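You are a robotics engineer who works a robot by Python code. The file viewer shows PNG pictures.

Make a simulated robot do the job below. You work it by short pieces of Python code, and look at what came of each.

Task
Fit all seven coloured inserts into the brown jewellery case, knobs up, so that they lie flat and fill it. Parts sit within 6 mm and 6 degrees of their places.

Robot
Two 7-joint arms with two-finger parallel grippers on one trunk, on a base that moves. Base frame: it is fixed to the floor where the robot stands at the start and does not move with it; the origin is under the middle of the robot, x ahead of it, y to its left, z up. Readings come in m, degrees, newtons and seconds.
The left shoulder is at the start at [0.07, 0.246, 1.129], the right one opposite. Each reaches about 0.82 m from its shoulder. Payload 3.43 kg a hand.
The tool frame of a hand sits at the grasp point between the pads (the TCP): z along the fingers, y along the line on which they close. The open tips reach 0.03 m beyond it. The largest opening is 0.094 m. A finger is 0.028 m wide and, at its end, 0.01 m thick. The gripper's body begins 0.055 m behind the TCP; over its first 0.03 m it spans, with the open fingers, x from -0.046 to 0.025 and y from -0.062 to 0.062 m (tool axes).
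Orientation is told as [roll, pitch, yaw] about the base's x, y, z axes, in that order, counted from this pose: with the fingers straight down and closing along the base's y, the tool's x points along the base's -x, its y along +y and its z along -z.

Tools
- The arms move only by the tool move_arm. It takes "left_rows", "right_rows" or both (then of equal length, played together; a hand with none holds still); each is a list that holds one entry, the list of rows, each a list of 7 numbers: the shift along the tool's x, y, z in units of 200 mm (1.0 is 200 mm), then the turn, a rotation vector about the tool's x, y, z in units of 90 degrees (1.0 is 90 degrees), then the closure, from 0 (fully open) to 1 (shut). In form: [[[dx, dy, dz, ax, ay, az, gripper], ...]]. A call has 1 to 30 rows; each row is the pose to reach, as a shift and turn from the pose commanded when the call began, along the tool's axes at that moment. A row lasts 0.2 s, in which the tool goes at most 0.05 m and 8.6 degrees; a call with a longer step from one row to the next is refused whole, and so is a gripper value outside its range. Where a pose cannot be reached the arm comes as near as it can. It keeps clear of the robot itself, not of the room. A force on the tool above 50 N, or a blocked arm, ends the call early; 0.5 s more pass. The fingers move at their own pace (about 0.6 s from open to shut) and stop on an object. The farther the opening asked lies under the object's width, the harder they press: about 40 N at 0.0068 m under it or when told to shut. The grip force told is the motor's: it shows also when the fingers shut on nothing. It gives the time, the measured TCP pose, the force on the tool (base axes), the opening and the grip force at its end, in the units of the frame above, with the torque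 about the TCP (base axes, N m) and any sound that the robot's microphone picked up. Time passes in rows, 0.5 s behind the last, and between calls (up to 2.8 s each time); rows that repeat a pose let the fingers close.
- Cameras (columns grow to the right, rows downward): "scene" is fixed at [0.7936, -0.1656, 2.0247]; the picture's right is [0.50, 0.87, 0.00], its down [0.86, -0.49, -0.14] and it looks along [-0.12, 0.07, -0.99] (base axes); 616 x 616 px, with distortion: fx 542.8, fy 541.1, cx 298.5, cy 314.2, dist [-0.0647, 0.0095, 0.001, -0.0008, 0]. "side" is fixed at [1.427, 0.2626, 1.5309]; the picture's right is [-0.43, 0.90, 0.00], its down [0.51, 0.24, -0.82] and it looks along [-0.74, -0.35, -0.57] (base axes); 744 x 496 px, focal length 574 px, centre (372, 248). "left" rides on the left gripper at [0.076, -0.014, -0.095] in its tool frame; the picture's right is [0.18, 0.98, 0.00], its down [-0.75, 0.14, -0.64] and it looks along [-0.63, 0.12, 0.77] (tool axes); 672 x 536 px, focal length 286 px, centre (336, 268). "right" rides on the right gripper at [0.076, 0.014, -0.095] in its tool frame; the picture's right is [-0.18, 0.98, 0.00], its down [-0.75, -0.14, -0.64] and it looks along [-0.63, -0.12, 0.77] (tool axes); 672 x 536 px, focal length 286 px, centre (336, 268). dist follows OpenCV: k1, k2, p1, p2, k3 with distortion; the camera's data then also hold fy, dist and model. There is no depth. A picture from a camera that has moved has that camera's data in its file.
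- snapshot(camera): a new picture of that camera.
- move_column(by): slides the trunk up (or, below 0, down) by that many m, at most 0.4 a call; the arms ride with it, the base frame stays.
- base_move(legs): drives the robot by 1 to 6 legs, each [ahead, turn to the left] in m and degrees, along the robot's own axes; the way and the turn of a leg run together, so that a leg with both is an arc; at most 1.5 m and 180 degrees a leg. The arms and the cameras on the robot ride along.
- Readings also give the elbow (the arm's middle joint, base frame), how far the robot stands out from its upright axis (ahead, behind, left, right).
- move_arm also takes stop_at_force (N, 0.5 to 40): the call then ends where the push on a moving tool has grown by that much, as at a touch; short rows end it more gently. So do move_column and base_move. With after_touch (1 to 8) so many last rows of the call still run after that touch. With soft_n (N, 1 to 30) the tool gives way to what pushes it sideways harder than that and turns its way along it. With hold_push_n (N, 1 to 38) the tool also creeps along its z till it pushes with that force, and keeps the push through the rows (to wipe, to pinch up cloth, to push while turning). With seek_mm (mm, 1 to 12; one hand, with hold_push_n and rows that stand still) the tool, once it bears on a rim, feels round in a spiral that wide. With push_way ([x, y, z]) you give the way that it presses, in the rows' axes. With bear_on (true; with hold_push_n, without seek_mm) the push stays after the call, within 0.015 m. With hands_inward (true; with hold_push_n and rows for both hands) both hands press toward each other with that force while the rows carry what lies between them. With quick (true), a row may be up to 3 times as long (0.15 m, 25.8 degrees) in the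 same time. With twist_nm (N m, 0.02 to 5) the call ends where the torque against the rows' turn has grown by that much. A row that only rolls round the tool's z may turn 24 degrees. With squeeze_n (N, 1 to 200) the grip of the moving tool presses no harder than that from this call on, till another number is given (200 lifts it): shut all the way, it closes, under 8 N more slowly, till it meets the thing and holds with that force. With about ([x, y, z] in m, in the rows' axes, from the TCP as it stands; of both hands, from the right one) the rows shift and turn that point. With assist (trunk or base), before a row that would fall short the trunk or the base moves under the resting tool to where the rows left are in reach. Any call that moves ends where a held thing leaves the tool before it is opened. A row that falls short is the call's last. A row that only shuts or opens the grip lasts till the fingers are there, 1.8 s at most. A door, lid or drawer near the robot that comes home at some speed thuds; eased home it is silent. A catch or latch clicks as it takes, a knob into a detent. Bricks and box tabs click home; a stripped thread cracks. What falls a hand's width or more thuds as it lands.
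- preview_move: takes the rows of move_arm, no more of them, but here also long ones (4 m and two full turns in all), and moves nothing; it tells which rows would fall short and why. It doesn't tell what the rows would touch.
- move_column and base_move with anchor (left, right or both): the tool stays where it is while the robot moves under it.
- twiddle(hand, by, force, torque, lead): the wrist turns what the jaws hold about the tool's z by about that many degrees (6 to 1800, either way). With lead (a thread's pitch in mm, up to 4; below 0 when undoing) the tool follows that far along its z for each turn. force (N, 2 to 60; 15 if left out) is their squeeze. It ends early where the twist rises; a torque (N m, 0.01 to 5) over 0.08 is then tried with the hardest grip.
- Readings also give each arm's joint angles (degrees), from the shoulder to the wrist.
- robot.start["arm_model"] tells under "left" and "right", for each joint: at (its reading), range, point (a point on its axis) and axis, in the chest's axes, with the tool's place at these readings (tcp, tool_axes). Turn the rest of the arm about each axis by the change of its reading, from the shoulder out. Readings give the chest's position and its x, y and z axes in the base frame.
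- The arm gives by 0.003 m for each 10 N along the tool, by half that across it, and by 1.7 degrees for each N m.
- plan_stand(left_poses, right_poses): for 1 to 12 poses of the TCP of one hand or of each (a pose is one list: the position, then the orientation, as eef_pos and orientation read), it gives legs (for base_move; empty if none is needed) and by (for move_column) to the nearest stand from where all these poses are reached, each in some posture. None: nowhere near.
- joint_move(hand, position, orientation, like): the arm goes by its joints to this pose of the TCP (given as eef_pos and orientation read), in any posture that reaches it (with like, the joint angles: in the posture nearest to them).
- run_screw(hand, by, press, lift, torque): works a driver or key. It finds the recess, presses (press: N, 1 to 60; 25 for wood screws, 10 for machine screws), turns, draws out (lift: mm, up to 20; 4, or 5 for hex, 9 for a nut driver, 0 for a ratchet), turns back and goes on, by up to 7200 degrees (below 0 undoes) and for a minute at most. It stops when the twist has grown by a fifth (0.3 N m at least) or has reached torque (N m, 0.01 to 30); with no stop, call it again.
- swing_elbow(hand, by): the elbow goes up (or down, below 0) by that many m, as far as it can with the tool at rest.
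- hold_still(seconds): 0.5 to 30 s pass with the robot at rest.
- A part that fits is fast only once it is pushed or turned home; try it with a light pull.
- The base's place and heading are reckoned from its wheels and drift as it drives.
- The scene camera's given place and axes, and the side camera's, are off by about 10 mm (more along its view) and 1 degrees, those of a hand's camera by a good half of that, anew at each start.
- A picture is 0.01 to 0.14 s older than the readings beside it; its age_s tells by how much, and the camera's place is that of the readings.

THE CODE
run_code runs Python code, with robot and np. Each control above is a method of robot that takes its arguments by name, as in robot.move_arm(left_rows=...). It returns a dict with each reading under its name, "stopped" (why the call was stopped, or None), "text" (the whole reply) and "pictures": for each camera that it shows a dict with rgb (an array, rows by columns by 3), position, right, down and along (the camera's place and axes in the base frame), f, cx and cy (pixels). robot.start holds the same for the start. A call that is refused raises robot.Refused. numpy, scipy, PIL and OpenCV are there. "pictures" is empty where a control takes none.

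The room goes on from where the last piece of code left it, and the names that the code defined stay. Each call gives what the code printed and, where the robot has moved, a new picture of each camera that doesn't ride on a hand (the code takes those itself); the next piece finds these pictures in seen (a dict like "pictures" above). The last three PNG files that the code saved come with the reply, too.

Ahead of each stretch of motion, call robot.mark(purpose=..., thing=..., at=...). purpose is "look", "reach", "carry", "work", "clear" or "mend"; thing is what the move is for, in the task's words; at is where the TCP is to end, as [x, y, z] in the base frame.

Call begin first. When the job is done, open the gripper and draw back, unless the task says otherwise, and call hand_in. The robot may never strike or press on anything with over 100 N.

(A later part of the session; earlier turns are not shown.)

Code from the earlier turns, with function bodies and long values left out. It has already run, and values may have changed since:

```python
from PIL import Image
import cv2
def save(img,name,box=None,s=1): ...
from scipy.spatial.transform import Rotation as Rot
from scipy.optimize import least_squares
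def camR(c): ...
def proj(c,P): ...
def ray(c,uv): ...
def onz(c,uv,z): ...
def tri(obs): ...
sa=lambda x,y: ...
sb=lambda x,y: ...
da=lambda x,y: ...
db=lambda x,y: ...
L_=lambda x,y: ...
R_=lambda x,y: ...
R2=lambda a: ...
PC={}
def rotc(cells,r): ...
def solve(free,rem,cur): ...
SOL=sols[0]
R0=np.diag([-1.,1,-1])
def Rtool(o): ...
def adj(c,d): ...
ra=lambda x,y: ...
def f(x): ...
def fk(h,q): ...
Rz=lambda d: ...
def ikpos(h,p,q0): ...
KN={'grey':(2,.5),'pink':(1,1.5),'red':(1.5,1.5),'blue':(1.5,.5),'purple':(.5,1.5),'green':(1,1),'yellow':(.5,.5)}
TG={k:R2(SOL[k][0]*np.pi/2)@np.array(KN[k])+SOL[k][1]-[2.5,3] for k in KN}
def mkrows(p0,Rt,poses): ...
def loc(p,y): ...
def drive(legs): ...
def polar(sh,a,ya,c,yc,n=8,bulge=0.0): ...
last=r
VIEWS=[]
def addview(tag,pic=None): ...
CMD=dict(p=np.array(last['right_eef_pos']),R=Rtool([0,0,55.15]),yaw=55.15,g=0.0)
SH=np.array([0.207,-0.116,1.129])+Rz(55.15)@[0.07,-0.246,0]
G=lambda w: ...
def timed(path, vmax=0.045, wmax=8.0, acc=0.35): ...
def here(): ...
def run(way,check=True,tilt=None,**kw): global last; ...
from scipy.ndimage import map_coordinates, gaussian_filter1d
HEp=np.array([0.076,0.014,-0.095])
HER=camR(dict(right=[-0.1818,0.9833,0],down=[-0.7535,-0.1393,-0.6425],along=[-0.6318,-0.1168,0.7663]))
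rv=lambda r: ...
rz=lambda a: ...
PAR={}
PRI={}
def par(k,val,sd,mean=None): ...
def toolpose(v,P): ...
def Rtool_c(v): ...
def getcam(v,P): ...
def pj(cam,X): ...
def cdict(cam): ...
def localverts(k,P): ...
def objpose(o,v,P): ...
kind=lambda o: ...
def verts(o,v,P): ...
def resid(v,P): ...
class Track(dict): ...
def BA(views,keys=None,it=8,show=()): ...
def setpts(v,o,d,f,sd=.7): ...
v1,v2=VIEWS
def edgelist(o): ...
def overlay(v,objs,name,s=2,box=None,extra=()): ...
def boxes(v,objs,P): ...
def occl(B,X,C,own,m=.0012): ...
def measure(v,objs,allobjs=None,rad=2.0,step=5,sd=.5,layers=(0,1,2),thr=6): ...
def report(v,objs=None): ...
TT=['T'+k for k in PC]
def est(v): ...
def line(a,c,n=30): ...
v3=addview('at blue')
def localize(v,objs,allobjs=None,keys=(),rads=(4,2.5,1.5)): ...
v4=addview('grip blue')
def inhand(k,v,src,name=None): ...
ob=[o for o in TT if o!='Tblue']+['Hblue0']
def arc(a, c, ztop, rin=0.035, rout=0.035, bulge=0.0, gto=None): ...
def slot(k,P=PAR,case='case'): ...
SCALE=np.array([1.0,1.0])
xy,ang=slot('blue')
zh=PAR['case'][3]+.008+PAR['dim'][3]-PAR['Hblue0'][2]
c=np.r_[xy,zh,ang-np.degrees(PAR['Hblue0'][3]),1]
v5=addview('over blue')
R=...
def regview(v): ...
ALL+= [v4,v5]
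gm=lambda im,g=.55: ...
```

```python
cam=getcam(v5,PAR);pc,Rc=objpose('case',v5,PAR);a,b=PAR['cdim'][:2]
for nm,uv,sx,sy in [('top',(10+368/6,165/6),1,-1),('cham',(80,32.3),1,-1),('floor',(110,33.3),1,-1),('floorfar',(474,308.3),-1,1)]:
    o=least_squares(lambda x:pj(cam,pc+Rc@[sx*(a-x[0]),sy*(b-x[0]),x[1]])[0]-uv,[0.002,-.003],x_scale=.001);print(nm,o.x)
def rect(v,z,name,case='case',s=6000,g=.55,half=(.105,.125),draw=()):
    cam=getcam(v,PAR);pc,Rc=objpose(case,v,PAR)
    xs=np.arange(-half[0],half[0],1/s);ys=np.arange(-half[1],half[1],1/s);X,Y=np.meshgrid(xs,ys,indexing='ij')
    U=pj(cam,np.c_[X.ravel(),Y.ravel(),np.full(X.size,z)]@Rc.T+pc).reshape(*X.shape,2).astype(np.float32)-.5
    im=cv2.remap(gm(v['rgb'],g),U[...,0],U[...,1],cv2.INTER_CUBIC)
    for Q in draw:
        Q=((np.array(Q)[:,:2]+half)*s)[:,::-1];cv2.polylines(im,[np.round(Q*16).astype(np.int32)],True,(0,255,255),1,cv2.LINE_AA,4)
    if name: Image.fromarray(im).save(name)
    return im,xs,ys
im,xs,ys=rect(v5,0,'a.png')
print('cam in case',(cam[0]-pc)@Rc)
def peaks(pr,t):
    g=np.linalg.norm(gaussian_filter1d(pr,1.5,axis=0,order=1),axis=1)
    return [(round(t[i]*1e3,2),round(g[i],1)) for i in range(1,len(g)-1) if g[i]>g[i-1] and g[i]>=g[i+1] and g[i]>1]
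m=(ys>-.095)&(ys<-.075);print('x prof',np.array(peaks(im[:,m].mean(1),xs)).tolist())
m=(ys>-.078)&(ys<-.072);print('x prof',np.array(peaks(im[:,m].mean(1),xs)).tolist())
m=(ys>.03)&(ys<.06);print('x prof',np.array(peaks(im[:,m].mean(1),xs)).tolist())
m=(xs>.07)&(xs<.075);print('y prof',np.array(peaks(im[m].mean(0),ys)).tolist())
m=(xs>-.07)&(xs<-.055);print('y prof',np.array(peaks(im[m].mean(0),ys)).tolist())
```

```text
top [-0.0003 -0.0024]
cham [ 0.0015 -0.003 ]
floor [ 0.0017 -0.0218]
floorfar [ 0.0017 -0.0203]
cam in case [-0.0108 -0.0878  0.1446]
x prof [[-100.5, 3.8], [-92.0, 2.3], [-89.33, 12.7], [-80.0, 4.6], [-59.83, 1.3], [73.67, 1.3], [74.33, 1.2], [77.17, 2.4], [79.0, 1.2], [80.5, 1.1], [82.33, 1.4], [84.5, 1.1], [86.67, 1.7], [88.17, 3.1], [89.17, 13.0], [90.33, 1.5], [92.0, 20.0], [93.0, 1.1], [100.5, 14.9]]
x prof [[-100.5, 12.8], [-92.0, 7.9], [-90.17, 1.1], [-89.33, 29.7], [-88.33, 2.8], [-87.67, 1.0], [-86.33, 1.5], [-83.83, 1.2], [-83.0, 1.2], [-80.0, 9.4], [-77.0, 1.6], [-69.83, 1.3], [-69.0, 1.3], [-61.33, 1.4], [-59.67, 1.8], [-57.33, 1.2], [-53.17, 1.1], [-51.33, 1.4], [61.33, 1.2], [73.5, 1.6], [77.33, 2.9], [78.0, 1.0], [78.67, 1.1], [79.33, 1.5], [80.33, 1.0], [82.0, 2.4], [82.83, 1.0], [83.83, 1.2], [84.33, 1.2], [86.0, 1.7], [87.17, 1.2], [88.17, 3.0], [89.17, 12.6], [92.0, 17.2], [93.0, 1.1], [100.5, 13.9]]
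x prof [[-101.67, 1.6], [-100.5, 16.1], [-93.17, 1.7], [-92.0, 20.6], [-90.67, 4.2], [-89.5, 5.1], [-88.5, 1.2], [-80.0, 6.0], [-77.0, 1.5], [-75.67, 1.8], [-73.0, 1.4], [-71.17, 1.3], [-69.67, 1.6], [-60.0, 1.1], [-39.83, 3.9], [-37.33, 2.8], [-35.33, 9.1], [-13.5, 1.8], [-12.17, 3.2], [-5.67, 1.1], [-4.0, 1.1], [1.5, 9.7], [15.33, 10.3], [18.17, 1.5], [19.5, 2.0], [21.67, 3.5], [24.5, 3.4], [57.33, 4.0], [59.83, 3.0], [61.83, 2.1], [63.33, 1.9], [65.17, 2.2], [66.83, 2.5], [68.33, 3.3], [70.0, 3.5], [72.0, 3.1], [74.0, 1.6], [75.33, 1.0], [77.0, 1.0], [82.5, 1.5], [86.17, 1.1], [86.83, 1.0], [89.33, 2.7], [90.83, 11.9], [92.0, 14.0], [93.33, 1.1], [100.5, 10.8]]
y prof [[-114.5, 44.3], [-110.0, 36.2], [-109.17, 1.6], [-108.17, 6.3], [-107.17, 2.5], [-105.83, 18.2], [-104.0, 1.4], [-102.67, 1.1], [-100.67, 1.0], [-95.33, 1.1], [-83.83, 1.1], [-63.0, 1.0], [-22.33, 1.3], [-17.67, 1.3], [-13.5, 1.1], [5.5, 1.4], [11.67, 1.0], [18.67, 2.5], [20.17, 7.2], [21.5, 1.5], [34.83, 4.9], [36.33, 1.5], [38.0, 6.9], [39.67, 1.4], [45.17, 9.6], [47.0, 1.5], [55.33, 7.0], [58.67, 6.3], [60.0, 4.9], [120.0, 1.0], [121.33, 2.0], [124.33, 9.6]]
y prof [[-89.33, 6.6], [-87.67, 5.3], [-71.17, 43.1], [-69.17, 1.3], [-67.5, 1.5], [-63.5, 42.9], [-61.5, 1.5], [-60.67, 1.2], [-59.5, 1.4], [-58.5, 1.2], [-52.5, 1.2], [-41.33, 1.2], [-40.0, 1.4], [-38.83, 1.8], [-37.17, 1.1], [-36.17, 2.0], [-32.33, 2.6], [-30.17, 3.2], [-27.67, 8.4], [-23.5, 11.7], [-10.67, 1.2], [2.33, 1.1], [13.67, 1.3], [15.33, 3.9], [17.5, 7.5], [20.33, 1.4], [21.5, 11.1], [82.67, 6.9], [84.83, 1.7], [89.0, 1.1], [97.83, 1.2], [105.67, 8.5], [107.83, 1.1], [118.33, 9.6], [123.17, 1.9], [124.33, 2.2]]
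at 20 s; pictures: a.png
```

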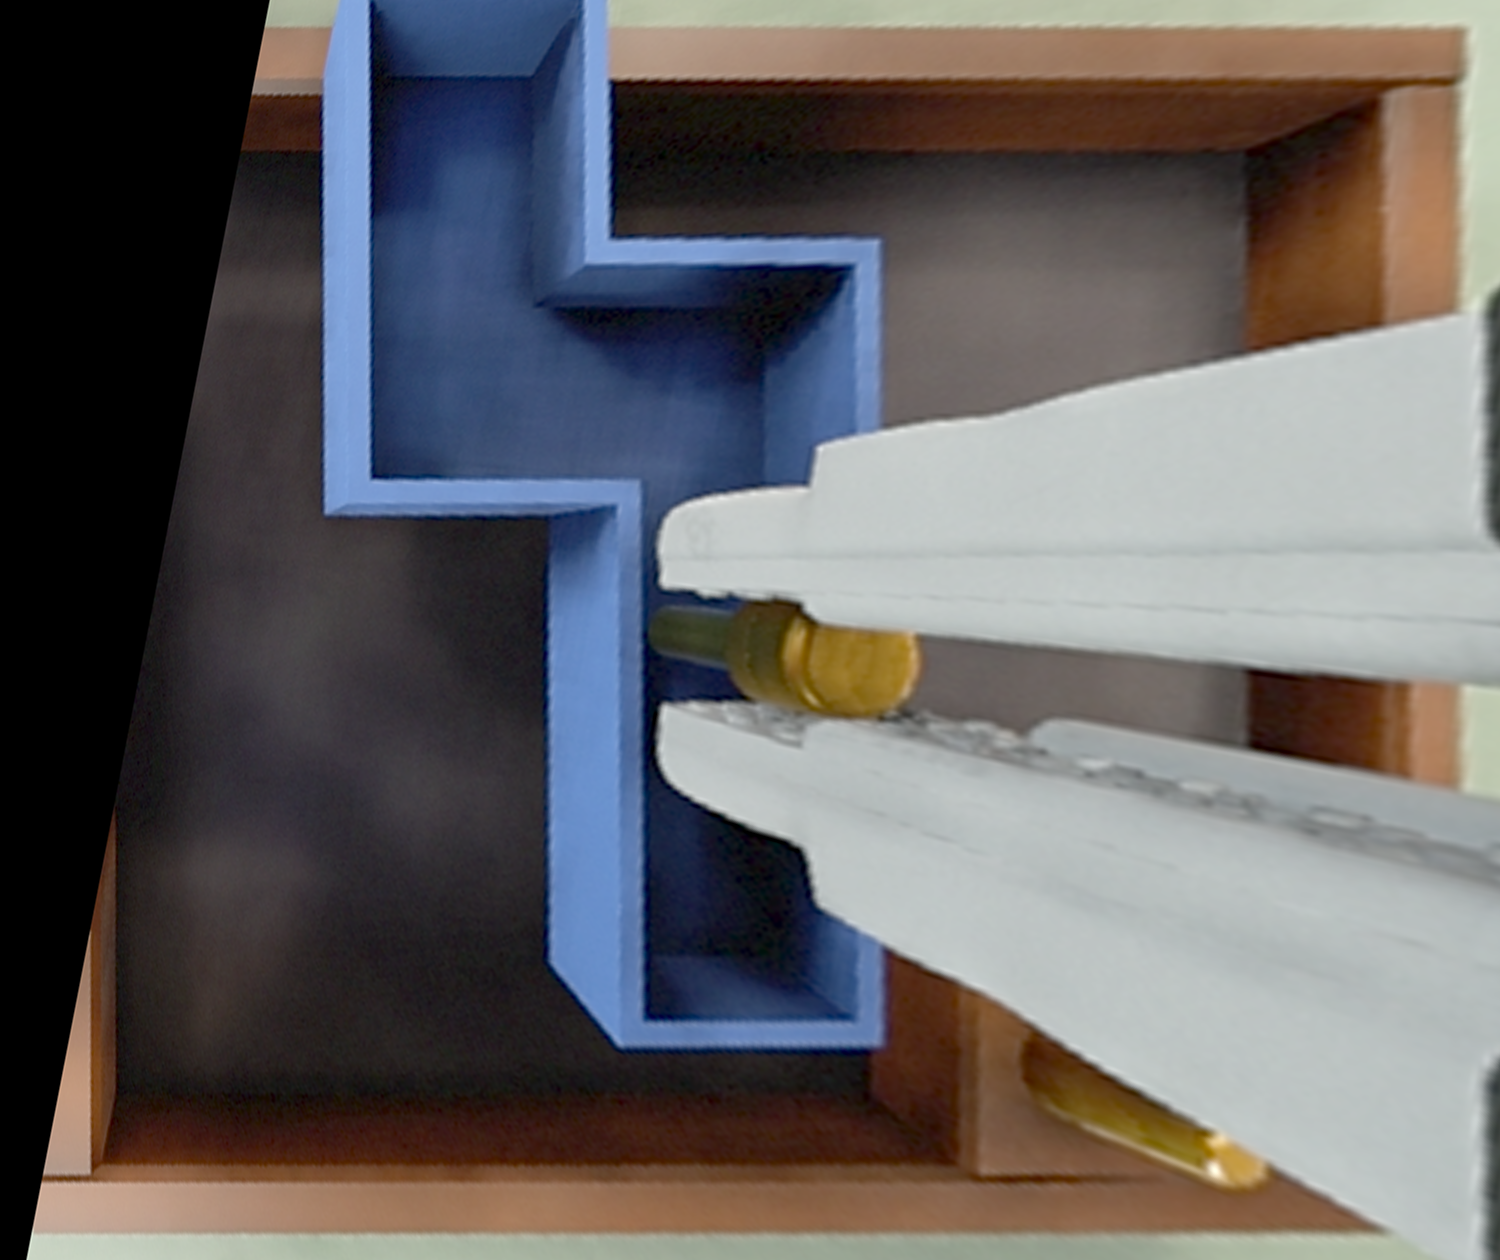

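```python
par('cm',[.0027,.0086,.033,.024,.0016,.0018,.021],[.003,.003,.01,.01,.0005,.001,.005]) # top margin, wall, outer h, post, chamfer w, chamfer d, depth
def cdim(P):
    m,t,h,ph=P['cm'][:4];p=P['dim'][0];return 2.5*p+m,3*p+m,t,h,ph
_lv=localverts
def localverts(k,P):
    if k!='case': return _lv(k,P)
    a,b,t,h,ph=cdim(P);c,d,dep=P['cm'][4:];s=np.array([[-1,-1],[1,-1],[1,1],[-1,1.]]);o=s*[a+t,b+t];i=s*[a,b];w=s*[a-c,b-c];p=P['dim'][0];z=np.zeros(4)
    return np.vstack([np.c_[o,z],np.c_[i,z],np.c_[o,z-h],np.c_[w,z-d],np.c_[w,z-dep],[2*p,1.5*p,ph]])
def edgelist(o):
    cs=kind(o)=='case';n=4 if cs else len(PC[kind(o)]['n'])
    return [(l*n+i,l*n+(i+1)%n,l) for l in range(5 if cs else 3) for i in range(n)]
_measure=measure
def measure(v,objs,allobjs=None,rad=2.0,sd=.5,layers=(0,1,2),**kw):
    PAR['cdim']=np.array(cdim(PAR))
    _measure(v,objs,allobjs,rad=rad,sd=sd,layers=layers,**kw)
    cam=getcam(v,PAR)
    for o in objs:
        if kind(o)=='case' and o in v['edges']:
            E=v['edges'][o];V=verts(o,v,PAR);e=E['i']%4
            at=lambda l:pj(cam,V[4*l+e]*(1-E['s'])[:,None]+V[4*l+(e+1)%4]*E['s'][:,None])
            w13=((at(1)-at(3))*E['n']).sum(1);w34=((at(3)-at(4))*E['n']).sum(1)
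            ok=np.where((E['l']==1)|(E['l']==3),w13>3,True)&np.where(E['l']>=3,w34>3,True)
            for k in ('i','j','s','uv','n','l'): E[k]=E[k][ok]
v5['pts']={}
for rad in (2,1.5,1.2):
    measure(v5,['case','Hblue'],rad=rad,layers=range(5),thr=4);measure(v1,['case'],sd=1.,rad=1.5);BA(ALL,it=5,show=('he','fs','dim','ztray','case','cm','Hblue','nover blue') if rad==1.2 else ())
report(v5)
def relpose(o,v,case='case'):
    pc,Rc=objpose(case,v,PAR);p,R=objpose(o,v,PAR);k=kind(o)
    l=(p-pc)@Rc;M=Rc.T@R@rz(-SOL[k][0]*np.pi/2)
    return np.r_[(l[:2]-TG[k]*PAR['dim'][0])*1e3,(l[2]-PAR['dim'][3])*1e3],Rot.from_matrix(M).as_rotvec(degrees=True)
print(relpose('Hblue',v5))
```

```text
he [-0.0027 -0.0028  0.014  -0.012   0.0065 -0.0005] +- [0.0002 0.0016 0.0019 0.001  0.0016 0.0017]
fs [-0.0029] +- [0.0009]
dim [0.0357 0.0012 0.0031 0.0237] +- [0.0001 0.     0.     0.0001]
ztray [0.8706] +- [0.0025]
case [0.6996 0.2497 0.0324 0.8754] +- [0.0007 0.0009 0.0025 0.0026]
nover blue [ 0.0002  0.0003  0.0005 -0.001  -0.0022 -0.0005] +- [0.0007 0.0007 0.0007 0.0011 0.0014 0.0015]
Hblue [-0.0002  0.0001 -0.0317  1.5762 -0.0032  0.0037] +- [0.0005 0.0001 0.0025 0.0022 0.0014 0.0016]
cm [0.0027 0.0086 0.0338 0.0238 0.0015 0.002  0.0219] +- [0.0003 0.     0.001  0.0014 0.0001 0.0001 0.0002]
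over blue case 446 mad 0.05 {1: -0.03, 2: 0.1, 3: -0.0, 4: 0.01, 5: 0.02, 6: 0.24, 7: -0.02, 12: -0.15, 13: -0.0, 14: -0.12, 15: 0.04, 16: 0.08, 18: 0.08, 19: -0.02}
over blue Hblue 342 mad 0.11 {0: 0.05, 1: 0.27, 2: 0.34, 3: 0.28, 4: -0.22, 5: 0.23, 6: -0.0, 7: -0.12, 8: -0.23, 9: 0.05, 10: 0.1, 11: 0.04, 12: 0.04, 13: -0.06, 14: 0.05, 15: 0.1, 21: 0.01, 22: 0.12, 23: 0.23}
(array([-0.6885, -0.564 ,  6.755 ]), array([-0.3748, -0.2086,  0.1273]))
at 20 s; pictures: none, as the robot has not moved
```

```python
def lower(off,yawerr,h0,goal=(0,0),depth=22.3,F=3):
    c=here();c[:2]+=R2(PAR['case'][2])@(np.array(goal)-off[:2])*1e-3;c[3]-=yawerr
    hs=[h for h in [4.5,2.5,1.0,-.5,-2,-4.5,-9,-13.5,-17.5,-depth+2.2,-depth+1,-depth] if h<h0-.5]
    way=[c+[0,0,(h-h0)*1e-3,0,0] for h in hs]
    return run(way,stop_at_force=F)
o,rr=relpose('Hblue',v5)
lower(o,rr[2],o[2])
v6=addview('down blue');regview(v6)
par('Hblue2',PAR['Hblue'],[.005,.005,.005,.1,.05,.05])
def localize(v,objs,allobjs=None,keys=(),rads=(4,2.5,1.5,1.2)):
    for rad in rads:
        measure(v,objs,allobjs,rad=rad,sd=.5*max(1,rad/2),layers=range(5) if rad<2 else (0,1,2),thr=4 if rad<2 else 6);BA([v],['n'+v['tag']]+list(keys),it=6)
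localize(v6,['case','Hblue2'],keys=['Hblue2']);report(v6);print(relpose('Hblue2',v6),PAR['Hblue2'],PAR['ndown blue'])
overlay(v6,['case','Hblue2'],'a.png');_=rect(v6,0.0018,'b.png')
```

```text
12 rows; stopped None pos [0.7006, 0.232, 0.9103] [0.0, 0.1, 91.6] err mm [-0.8 -0.6  0.1] F [-0.2, 0.1, 1.0] M [0.0, 0.03, 0.0] w 0.0135 32.2 q [132.8, -11.9, -5.2, 85.4, 30.9, -56.6, -26.7] []
down blue case 539 mad 0.07 {1: -0.03, 3: 0.01, 4: -0.04, 5: 0.04, 6: 0.24, 7: -0.05, 12: -0.4, 13: -0.03, 14: -0.1, 15: 0.07, 16: 0.11, 17: -0.17, 18: 0.04, 19: -0.06}
down blue Hblue2 347 mad 0.09 {0: 0.08, 1: 0.09, 2: 0.22, 3: 0.17, 4: 0.03, 5: 0.03, 6: -0.01, 7: -0.25, 8: -0.24, 9: -0.08, 10: 0.03, 11: -0.1, 12: -0.13, 13: -0.02, 14: 0.04, 15: 0.05, 21: -0.02, 22: 0.12, 23: 0.19}
(array([ -0.1045,  -0.5521, -20.5156]), array([-0.2477, -0.1645,  0.0579])) [-0.0002  0.0001 -0.0316  1.5762 -0.0015  0.0015] [-0.0004 -0.0004 -0.0001 -0.001  -0.0014  0.0001]
at 23 s; pictures: scene, side, a.png, b.png
```

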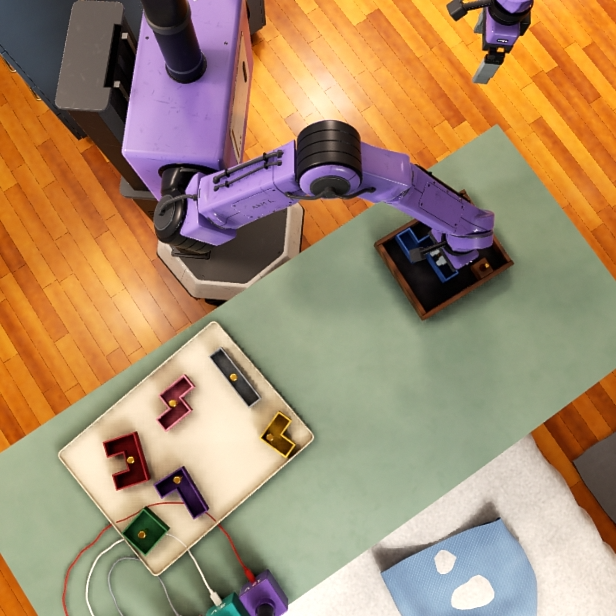

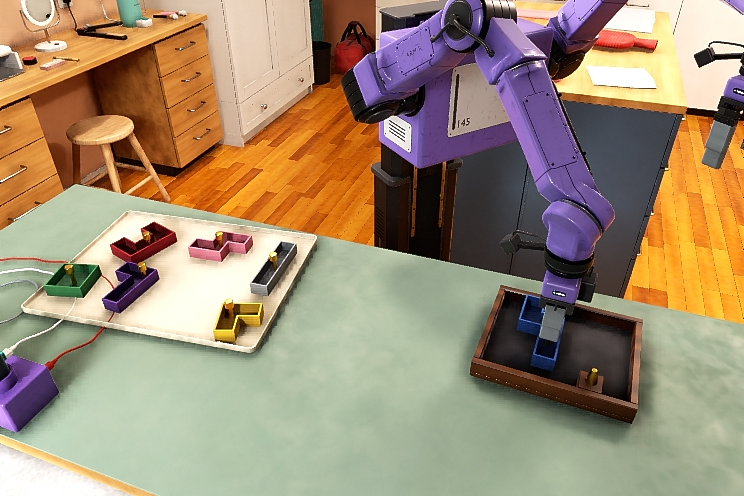

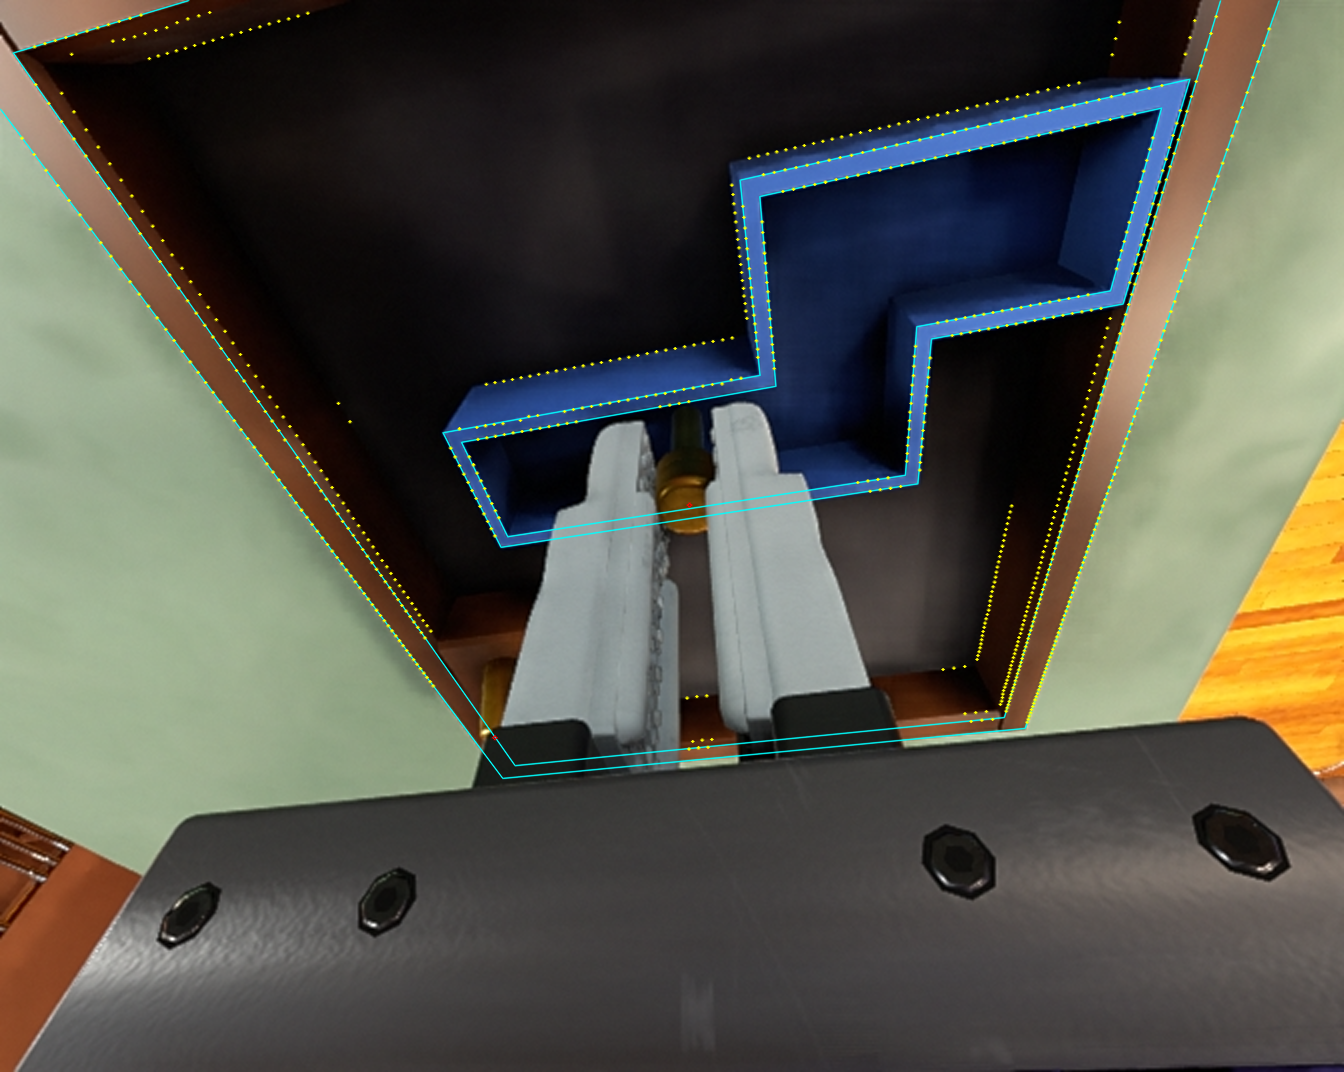

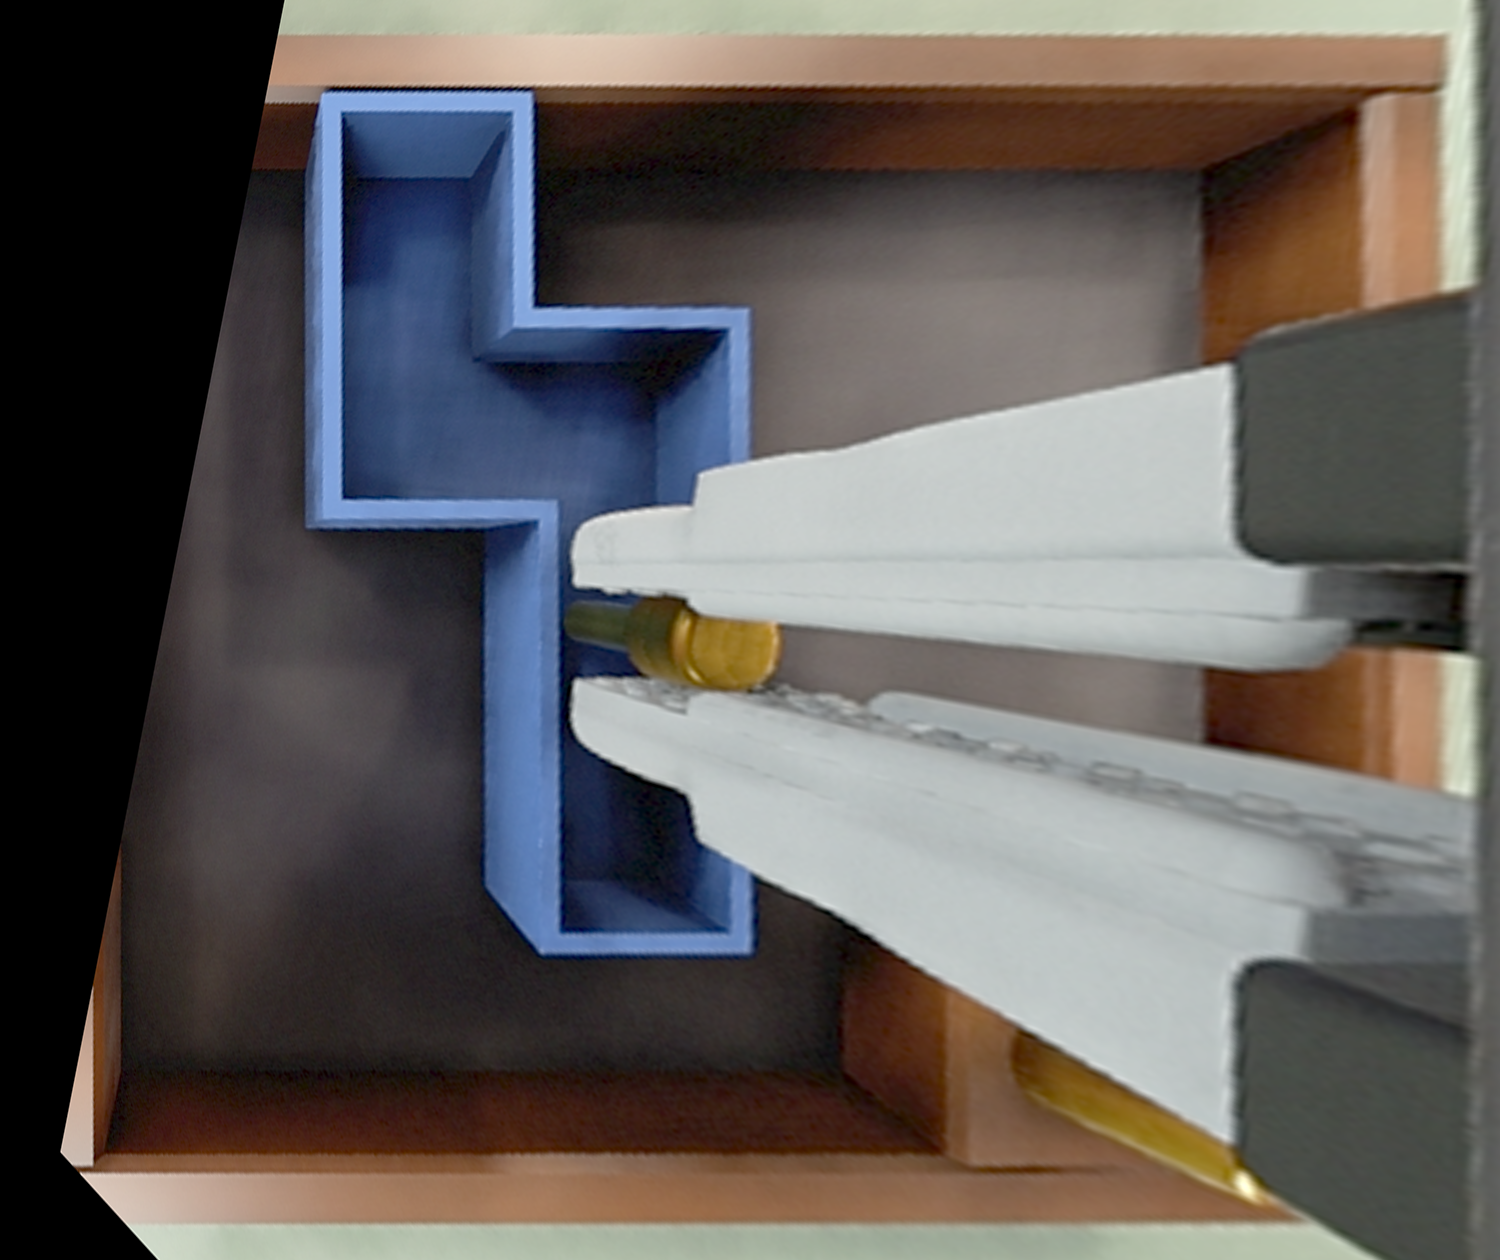

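```python
r=robot.hold_still(seconds=0.5);print(r['right_force'],r['right_moment'],r['right_eef_pos'])
_op=objpose
def objpose(o,v,P):
    if o[0]=='C':
        d=P[o];k=kind(o);pc,Rc=_op(v.get('case','case'),v,P)
        return pc+Rc@np.r_[TG[k]*P['dim'][0]+d[:2],P['dim'][3]-P['cm'][6]],Rc@rz(d[2]+SOL[k][0]*np.pi/2)
    return _op(o,v,P)
v6b=addview('down blue b');regview(v6b);localize(v6b,['case','Hblue2'],keys=['Hblue2']);print(relpose('Hblue2',v6b))
bak={k:x.copy() for k,x in PAR.items()}
par('Cblue',[0,0,0],[.003,.003,.03])
v6b['edges']['Cblue']=v6b['edges'].pop('Hblue2')
BA(ALL+[v6b],it=15,show=('he','fs','dim','ztray','case','cm','Hblue','Cblue','nover blue','ndown blue b'));report(v6b);print(relpose('Hblue',v5),relpose('Cblue',v6b))
```

```text
[-0.2, -0.2, -0.5] [-0.02, 0.03, 0.01] [0.7007, 0.232, 0.9102]
(array([ -0.0931,  -0.507 , -20.6011]), array([-0.2188, -0.1051,  0.0668]))
he [-0.0027 -0.0029  0.0137 -0.0116  0.0064 -0.0005] +- [0.0002 0.0016 0.0019 0.0009 0.0015 0.0017]
fs [-0.0012] +- [0.0007]
dim [0.0359 0.0012 0.0031 0.0238] +- [0.0001 0.     0.     0.0001]
ztray [0.8702] +- [0.0025]
case [0.6996 0.2493 0.0323 0.8766] +- [0.0005 0.0008 0.0023 0.0025]
nover blue [ 0.0004  0.0003  0.0007 -0.0005 -0.0019 -0.0007] +- [0.0005 0.0005 0.0005 0.001  0.0013 0.0012]
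Hblue [-0.0001  0.0001 -0.0319  1.5765 -0.0029  0.0026] +- [0.0005 0.0001 0.0025 0.0021 0.0014 0.0015]
cm [0.0018 0.0085 0.0336 0.0232 0.0015 0.002  0.0218] +- [0.0001 0.     0.001  0.0013 0.     0.0001 0.0001]
ndown blue b [-0.0002 -0.0003  0.0002 -0.0001  0.0001  0.0001] +- [0.0005 0.0005 0.0005 0.0009 0.0011 0.0012]
Cblue [0.0001 0.0002 0.0014] +- [0.0001 0.0001 0.0005]
down blue b case 534 mad 0.07 {1: -0.04, 3: -0.01, 4: -0.03, 5: 0.07, 6: 0.2, 7: -0.06, 12: -0.37, 13: -0.04, 14: -0.17, 15: 0.09, 16: 0.07, 18: -0.07, 19: -0.05}
down blue b Cblue 347 mad 0.09 {0: 0.12, 1: -0.03, 2: 0.12, 3: 0.14, 4: 0.04, 5: -0.03, 6: -0.06, 7: -0.3, 8: -0.2, 9: -0.2, 10: -0.0, 11: -0.07, 12: -0.08, 13: -0.05, 14: 0.02, 15: -0.03, 21: 0.08, 22: 0.16, 23: 0.18}
(array([-0.558 ,  0.0792,  5.4455]), array([-0.2816, -0.1731,  0.1396])) (array([  0.0677,   0.1665, -21.7612]), array([0.  , 0.  , 0.08]))
at 24 s; pictures: scene, side
```

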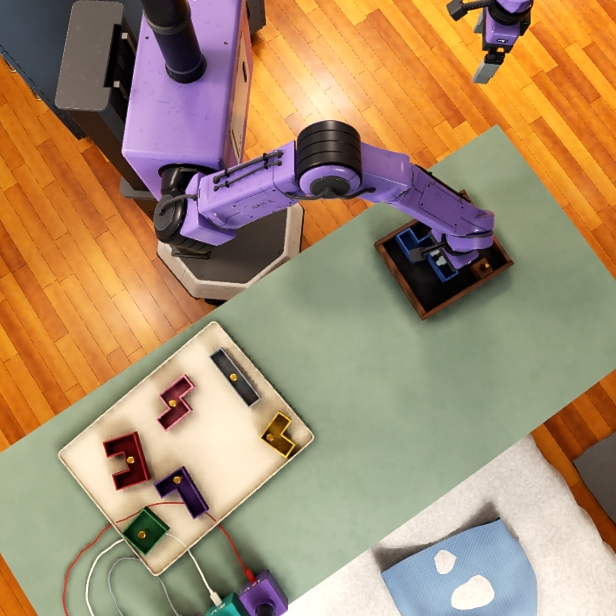

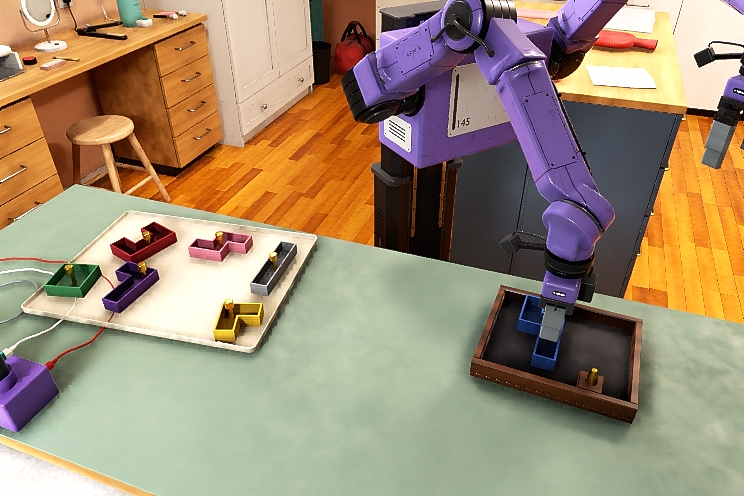

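```python
for k in bak: PAR[k]=bak[k].copy()
c=here();c[1]+=.0002
run([c-[0,0,d*1e-3,0,0] for d in (.6,1.2,1.8,2.3,2.3,2.3)],stop_at_force=3)
v7=addview('seat blue');regview(v7);localize(v7,['case','Hblue2'],keys=['Hblue2']);print(relpose('Hblue2',v7),PAR['Hblue2'])
print(last['text'])
```

```text
6 rows; stopped stopped in row 4 (right hand): the force on the tool changed by as much as was asked; the commanded pose now lies on the row's line, as far along as the tool got pos [0.7007, 0.232, 0.9102] [0.1, 0.0, 91.6] err mm [-0.7 -0.8  2.3] F [0.1, -1.0, 1.0] M [0.0, 0.05, 0.02] w 0.0135 32.0 q [132.7, -11.9, -5.1, 85.3, 30.9, -56.7, -26.7] []
(array([ -0.0193,  -0.4963, -20.5918]), array([-0.2199, -0.0725,  0.0623])) [-0.0002  0.0001 -0.0316  1.5761 -0.0012  0.0013]
time_s: 25.1
left_eef_pos: [0.426, 0.4281, 1.135]
left_orientation: [0.0, 0.0, 55.2]
left_force: [-0.2, 0.3, -0.7]
left_moment: [0.01, 0.01, -0.02]
left_grip_width: 0.0942
left_gripper_force: 0.1
left_joint angles: [147.5, -3.7, 15.3, 68.1, 23.5, -95.3, 44.6]
left_elbow: [0.1673, 0.2137, 1.3576]
right_eef_pos: [0.7007, 0.232, 0.9102]
right_orientation: [0.1, 0.0, 91.6]
right_force: [0.1, -1.0, 1.0]
right_moment: [0.0, 0.05, 0.02]
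right_grip_width: 0.0135
right_gripper_force: 32.0
right_joint angles: [132.7, -11.9, -5.1, 85.3, 30.9, -56.7, -26.7]
right_elbow: [0.533, 0.0209, 1.3006]
right joints allow a turn about the tool's z of: [50.0, -200.0]
trunk travel left (down, up): [-0.71, 0.13]
robot x, y, heading: [0.207, -0.1138, 55.4]
stands out: [0.632, 0.272, 0.309, 0.311]
chest position: [0.2065, -0.1176, 1.1309]
chest axes: [[0.5713, 0.8207, -0.0001], [-0.8207, 0.5713, 0.0], [0.0001, 0.0, 1.0]]
stopped in row 4 (right hand): the force on the tool changed by as much as was asked; the commanded pose now lies on the row's line, as far along as the tool got
at 25 s; pictures: scene, side
```

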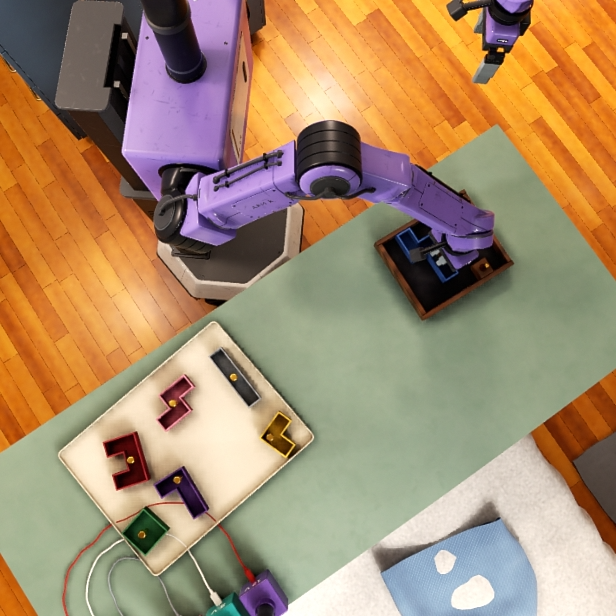

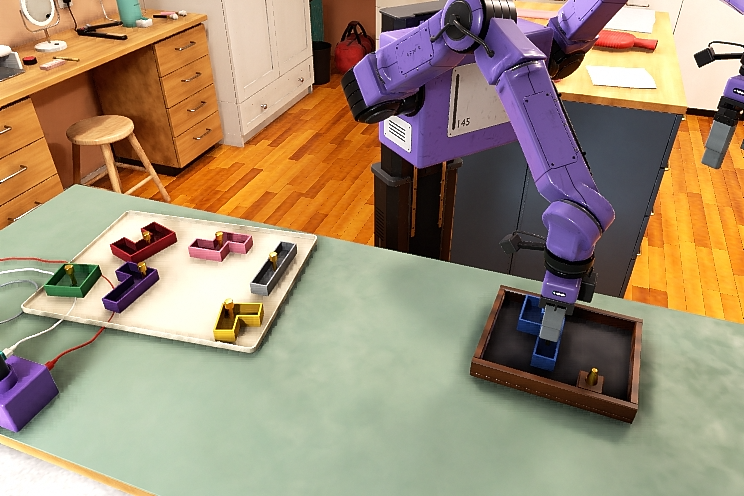

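```python
def release(k):
    robot.mark(purpose='clear',thing=k+' insert',at=[*map(float,CMD['p'][:2]),0.96])
    c=here();c[4]=G(.028);run([c,c],check=False)
    v=addview('rel '+k);regview(v);return v
v8=release('blue')
PLACED=['Cblue']
v7['edges']['Cblue']=v7['edges'].pop('Hblue2');BA(ALL+[v7],it=15);print(PAR['Cblue'])
localize(v8,['case']+PLACED,keys=['Cblue']);ALL.append(v8);BA(ALL,show=('dim','cm','Cblue','case'));print(relpose('Cblue',v8))
TT.remove('Tblue')
def reach(k,m):
    d=PAR['T'+k];c=np.r_[d[:2],PAR['ztray'][0]+PAR['tip'][0]+.0045,np.degrees(d[2])+90*m,G(.028)]
    robot.mark(purpose='reach',thing=k+' insert',at=[*map(float,c[:3])])
    run(timed(arc(here(),c,0.965,.025,.025),acc=.3))
    v=addview('at '+k);regview(v)
    localize(v,TT,keys=['T'+k],rads=(6,4,2.5,1.5));report(v,['T'+k])
    p,R=toolpose(v,PAR);print('knob in tool',(objpose('T'+k,v,PAR)[0]-p)@R,PAR['nat '+k],PAR['T'+k])
    overlay(v,TT,'a.png');return v
if np.abs(PAR['Cblue'][:2]).max()<.0006: va=reach('yellow',-1)
```

```text
2 rows; stopped None pos [0.7008, 0.2321, 0.91] [0.1, 0.1, 91.6] err mm [ 0.1  0.1 -0.2] F [0.9, 0.7, -0.4] M [0.02, -0.05, 0.03] w 0.0275 0.1 q [132.7, -11.8, -5.2, 85.3, 30.9, -56.7, -26.7] []
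[0.0001 0.0002 0.0012]
dim [0.0359 0.0012 0.0031 0.0238] +- [0.0001 0.     0.     0.0001]
case [0.6997 0.2493 0.0323 0.8765] +- [0.0005 0.0008 0.0023 0.0025]
cm [0.0018 0.0085 0.0337 0.0232 0.0015 0.002  0.0217] +- [0.0001 0.     0.001  0.0013 0.     0.0001 0.0001]
Cblue [0.0001 0.0002 0.0015] +- [0.0001 0.0001 0.0006]
(array([  0.1052,   0.1782, -21.7345]), array([0.   , 0.   , 0.085]))
24 rows; stopped None pos [0.8533, -0.2821, 0.9029] [0.0, 0.2, -65.2] err mm [-1.4 -1.8  0. ] F [-0.7, 0.5, -0.2] M [-0.02, 0.01, 0.05] w 0.0275 0.1 q [140.5, 22.1, -65.0, 108.4, 54.9, -50.3, 36.6] []
at yellow Tyellow 184 mad 0.14 {0: 0.12, 1: -0.27, 2: 0.1, 3: 0.06, 4: 0.22, 5: 0.06, 6: 0.09, 7: -0.23, 8: -0.14, 9: -0.3, 10: -0.08, 11: -0.29, 15: 0.23, 17: 0.09}
knob in tool [-0.0007  0.0012  0.0318] [ 0.0005  0.0002 -0.0009  0.0015  0.0001 -0.0025] [ 0.8552 -0.2819  0.4235]
at 31 s; pictures: scene, side, a.png
```

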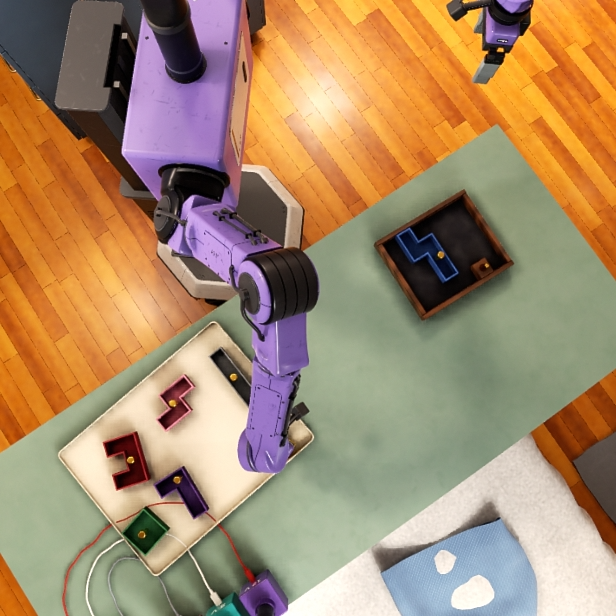

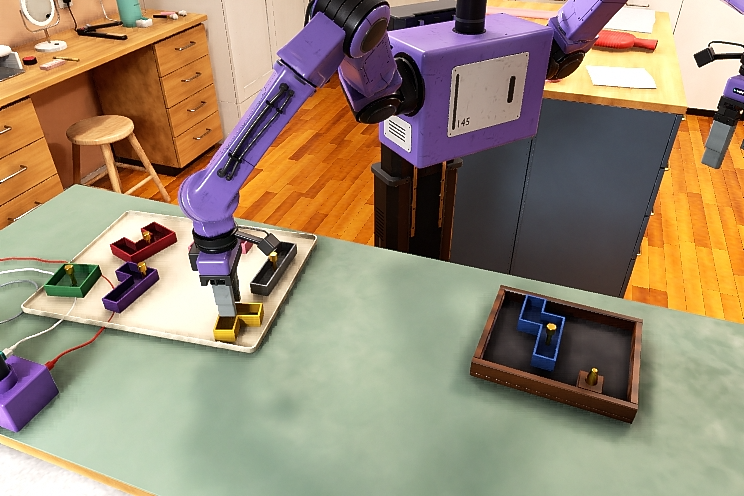

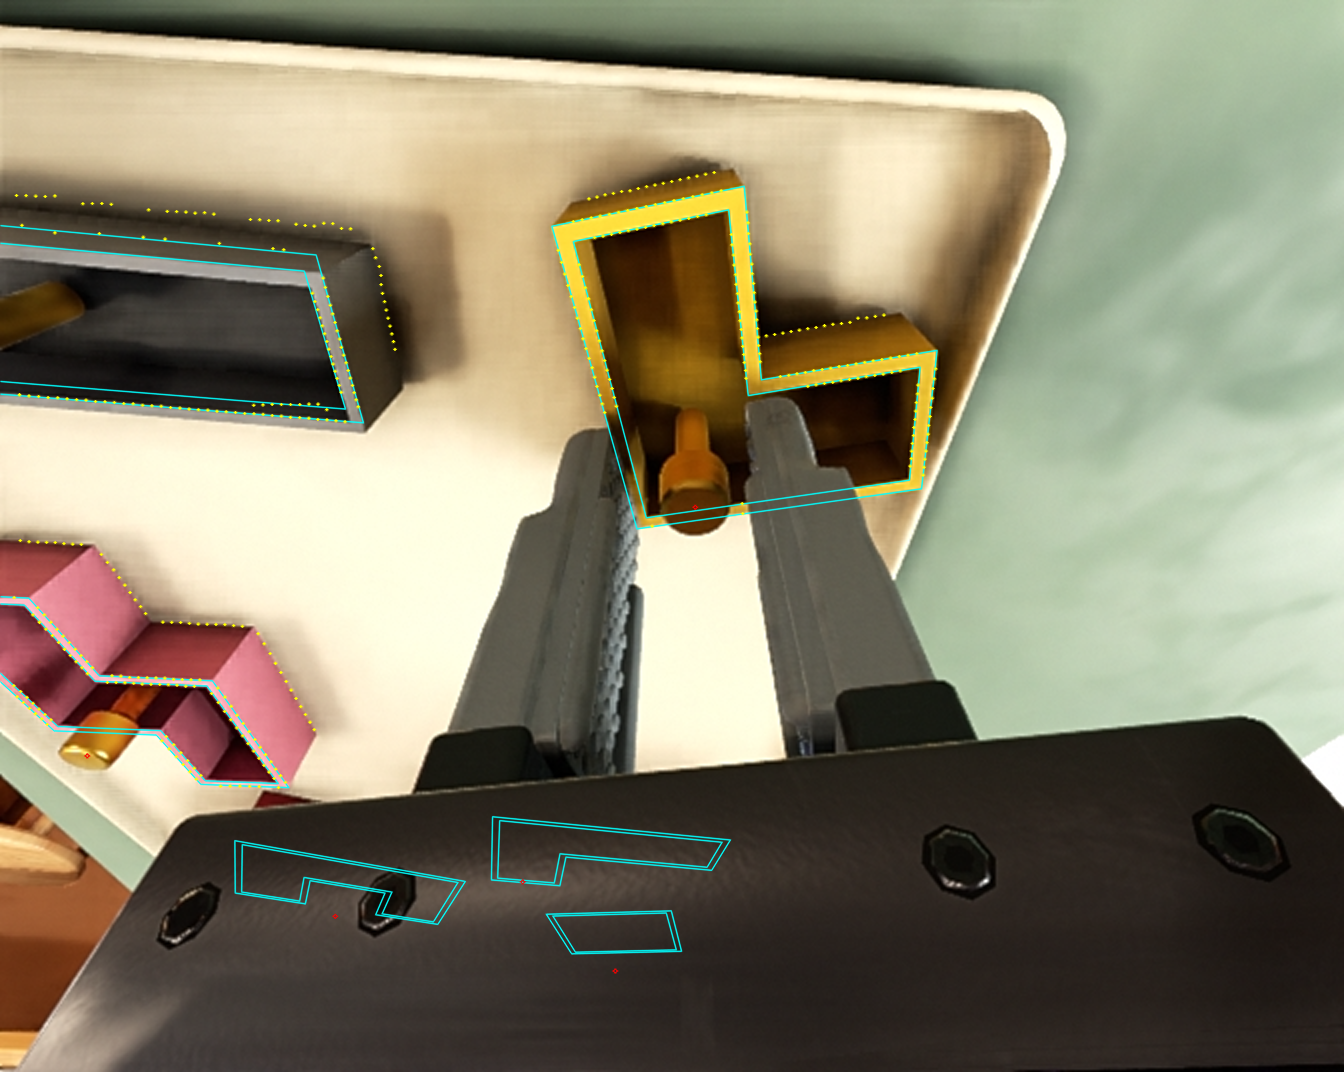

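```python
va['edges'].pop('Tgrey');setpts(va,'Tgrey',{2:(364,431),3:(317,267)},R_);BA([va],['Tgrey','Tyellow','nat yellow']);va['pts']={}
localize(va,TT,keys=['Tyellow','Tgrey'],rads=(2.5,1.5,1.5));ALL.append(va);BA(ALL,show=('Tgrey','Tyellow','dim','he','fs'));report(va)
HSD=[.005,.005,.005,.1,.05,.05]
def grip(k,v):
    p,R=toolpose(v,PAR);d=objpose('T'+k,v,PAR)[0]-p;print('shift',d)
    c=here();c[:2]+=d[:2];c[2]+=np.clip(d[2]+.032,-.003,.003);c[4]=1
    run([c,c,c],check=False,squeeze_n=35)
    g=addview('grip '+k);regview(g);TT.remove('T'+k)
    inhand(k,v,'T'+k,'H'+k+'0');PAR['H'+k+'0'][:3]=[0,0,-.032];PRI['H'+k+'0'][0][:3]=[0,0,-.032]
    localize(g,TT+['H'+k+'0'],keys=['H'+k+'0']);report(g,['H'+k+'0']);print('in hand',PAR['H'+k+'0'][:3],np.degrees(PAR['H'+k+'0'][3:]))
    assert .011<last['right_grip_width']<.016
def carry(k,bias=(0,0),h=.0075):
    H=PAR['H'+k+'0'];xy,ang=slot(k);xy=xy+R2(PAR['case'][2])@np.array(bias)*1e-3
    yaw=ang-np.degrees(H[3]);yaw=(yaw+120)%360-120
    c=np.r_[xy-R2(np.radians(yaw))@H[:2],PAR['case'][3]+h+PAR['dim'][3]-H[2],yaw,1]
    robot.mark(purpose='carry',thing=k+' insert',at=[float(xy[0]),float(xy[1]),0.910])
    run(timed(arc(here(),c,0.985),acc=.3))
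    par('H'+k,H,HSD)
    return look(k,'over '+k,'H'+k)
def look(k,tag,h=None):
    v=addview(tag);regview(v)
    if h is None:
        prev=[x for x in PAR if x.startswith('H'+k)][-1];h='H'+k+str(len(VIEWS));par(h,PAR[prev],HSD)
    v['held']=h;ob=['case']+PLACED+[h]
    localize(v,ob,keys=[h]);report(v);print('REL',*relpose(h,v),'hand',PAR[h][:3],np.degrees(PAR[h][3:]),'n',PAR['n'+tag])
    overlay(v,ob,'a.png');return v
grip('yellow',va)
vo=carry('yellow',(0.5,0))
```

```text
he [-0.0027 -0.003   0.0136 -0.0116  0.0065 -0.0001] +- [0.0002 0.0016 0.0019 0.0008 0.0014 0.0016]
fs [-0.0011] +- [0.0007]
dim [0.0359 0.0012 0.0031 0.0238] +- [0.0001 0.     0.     0.0001]
Tgrey [ 0.708  -0.2867  0.157 ] +- [0.0005 0.0006 0.0023]
Tyellow [ 0.855  -0.2812  0.4258] +- [0.0005 0.0006 0.0023]
at yellow Tpink 138 mad 0.12 {0: 0.07, 2: -0.11, 3: 0.25, 4: 0.21, 5: 0.13, 6: -0.01, 7: 0.04, 8: 0.05, 10: -0.08, 12: -0.26, 13: -0.19, 14: -0.33, 20: 0.11, 21: 0.08, 22: 0.05, 23: 0.12}
at yellow Tyellow 184 mad 0.14 {0: 0.16, 1: -0.17, 2: 0.13, 3: 0.05, 4: 0.25, 5: 0.1, 6: 0.11, 7: -0.15, 8: -0.13, 9: -0.32, 10: -0.08, 11: -0.27, 15: 0.17, 17: 0.05}
at yellow Tgrey 204 mad 0.43 {1: -0.62, 2: -0.09, 3: -0.39, 5: 0.13, 6: 0.63, 7: 0.5, 10: -0.47, 11: -0.32}
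shift [ 0.0013  0.     -0.032 ]
3 rows; stopped None pos [0.8541, -0.2797, 0.9009] [0.0, 0.1, -65.5] err mm [-2.   0.6 -1.9] F [-0.1, -1.0, 1.2] M [0.02, -0.01, -0.01] w 0.0135 34.1 q [140.3, 22.2, -64.9, 108.1, 54.9, -50.4, 37.1] []
grip yellow Hyellow0 175 mad 0.13 {0: 0.01, 1: 0.15, 2: 0.12, 3: 0.14, 4: 0.07, 5: 0.14, 6: 0.01, 7: -0.1, 8: -0.16, 9: -0.15, 11: -0.16, 15: 0.11, 17: -0.07}
in hand [ 0.0008  0.0002 -0.0316] [89.9631 -0.3265 -0.0485]
24 rows; stopped None pos [0.7715, 0.2675, 0.9388] [-0.2, -0.1, 91.7] err mm [-0.1 -1.1 -0.4] F [0.1, -0.9, -0.6] M [-0.02, -0.02, -0.02] w 0.0135 33.2 q [122.6, -6.8, -9.9, 61.7, 33.8, -72.9, -22.4] []
over yellow case 334 mad 0.11 {1: -0.09, 2: -0.01, 3: 0.12, 5: 0.02, 6: 0.11, 7: -0.16, 13: -0.43, 14: -0.05, 15: 0.07, 17: 0.13, 18: 0.01, 19: -0.14}
over yellow Cblue 237 mad 0.12 {1: 0.12, 2: 0.16, 3: 0.39, 6: 0.15, 7: 0.09, 8: -0.16, 9: -0.01, 10: -0.07, 11: 0.08, 14: 0.13, 15: -0.09, 22: 0.14, 23: 0.16}
over yellow Hyellow 165 mad 0.11 {0: 0.11, 1: 0.52, 2: 0.17, 3: 0.38, 4: 0.04, 5: -0.27, 6: -0.14, 7: 0.16, 8: -0.24, 9: -0.13, 11: -0.04, 15: 0.07, 17: 0.0}
REL [-0.5927 -0.4323  7.3125] [-0.2457 -0.5034 -0.067 ] hand [ 0.0008  0.0002 -0.0316] [90.0064 -0.3566  0.3204] n [-0.0011  0.0007  0.0002 -0.0005  0.0009  0.0016]
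at 37 s; pictures: scene, side, a.png
```

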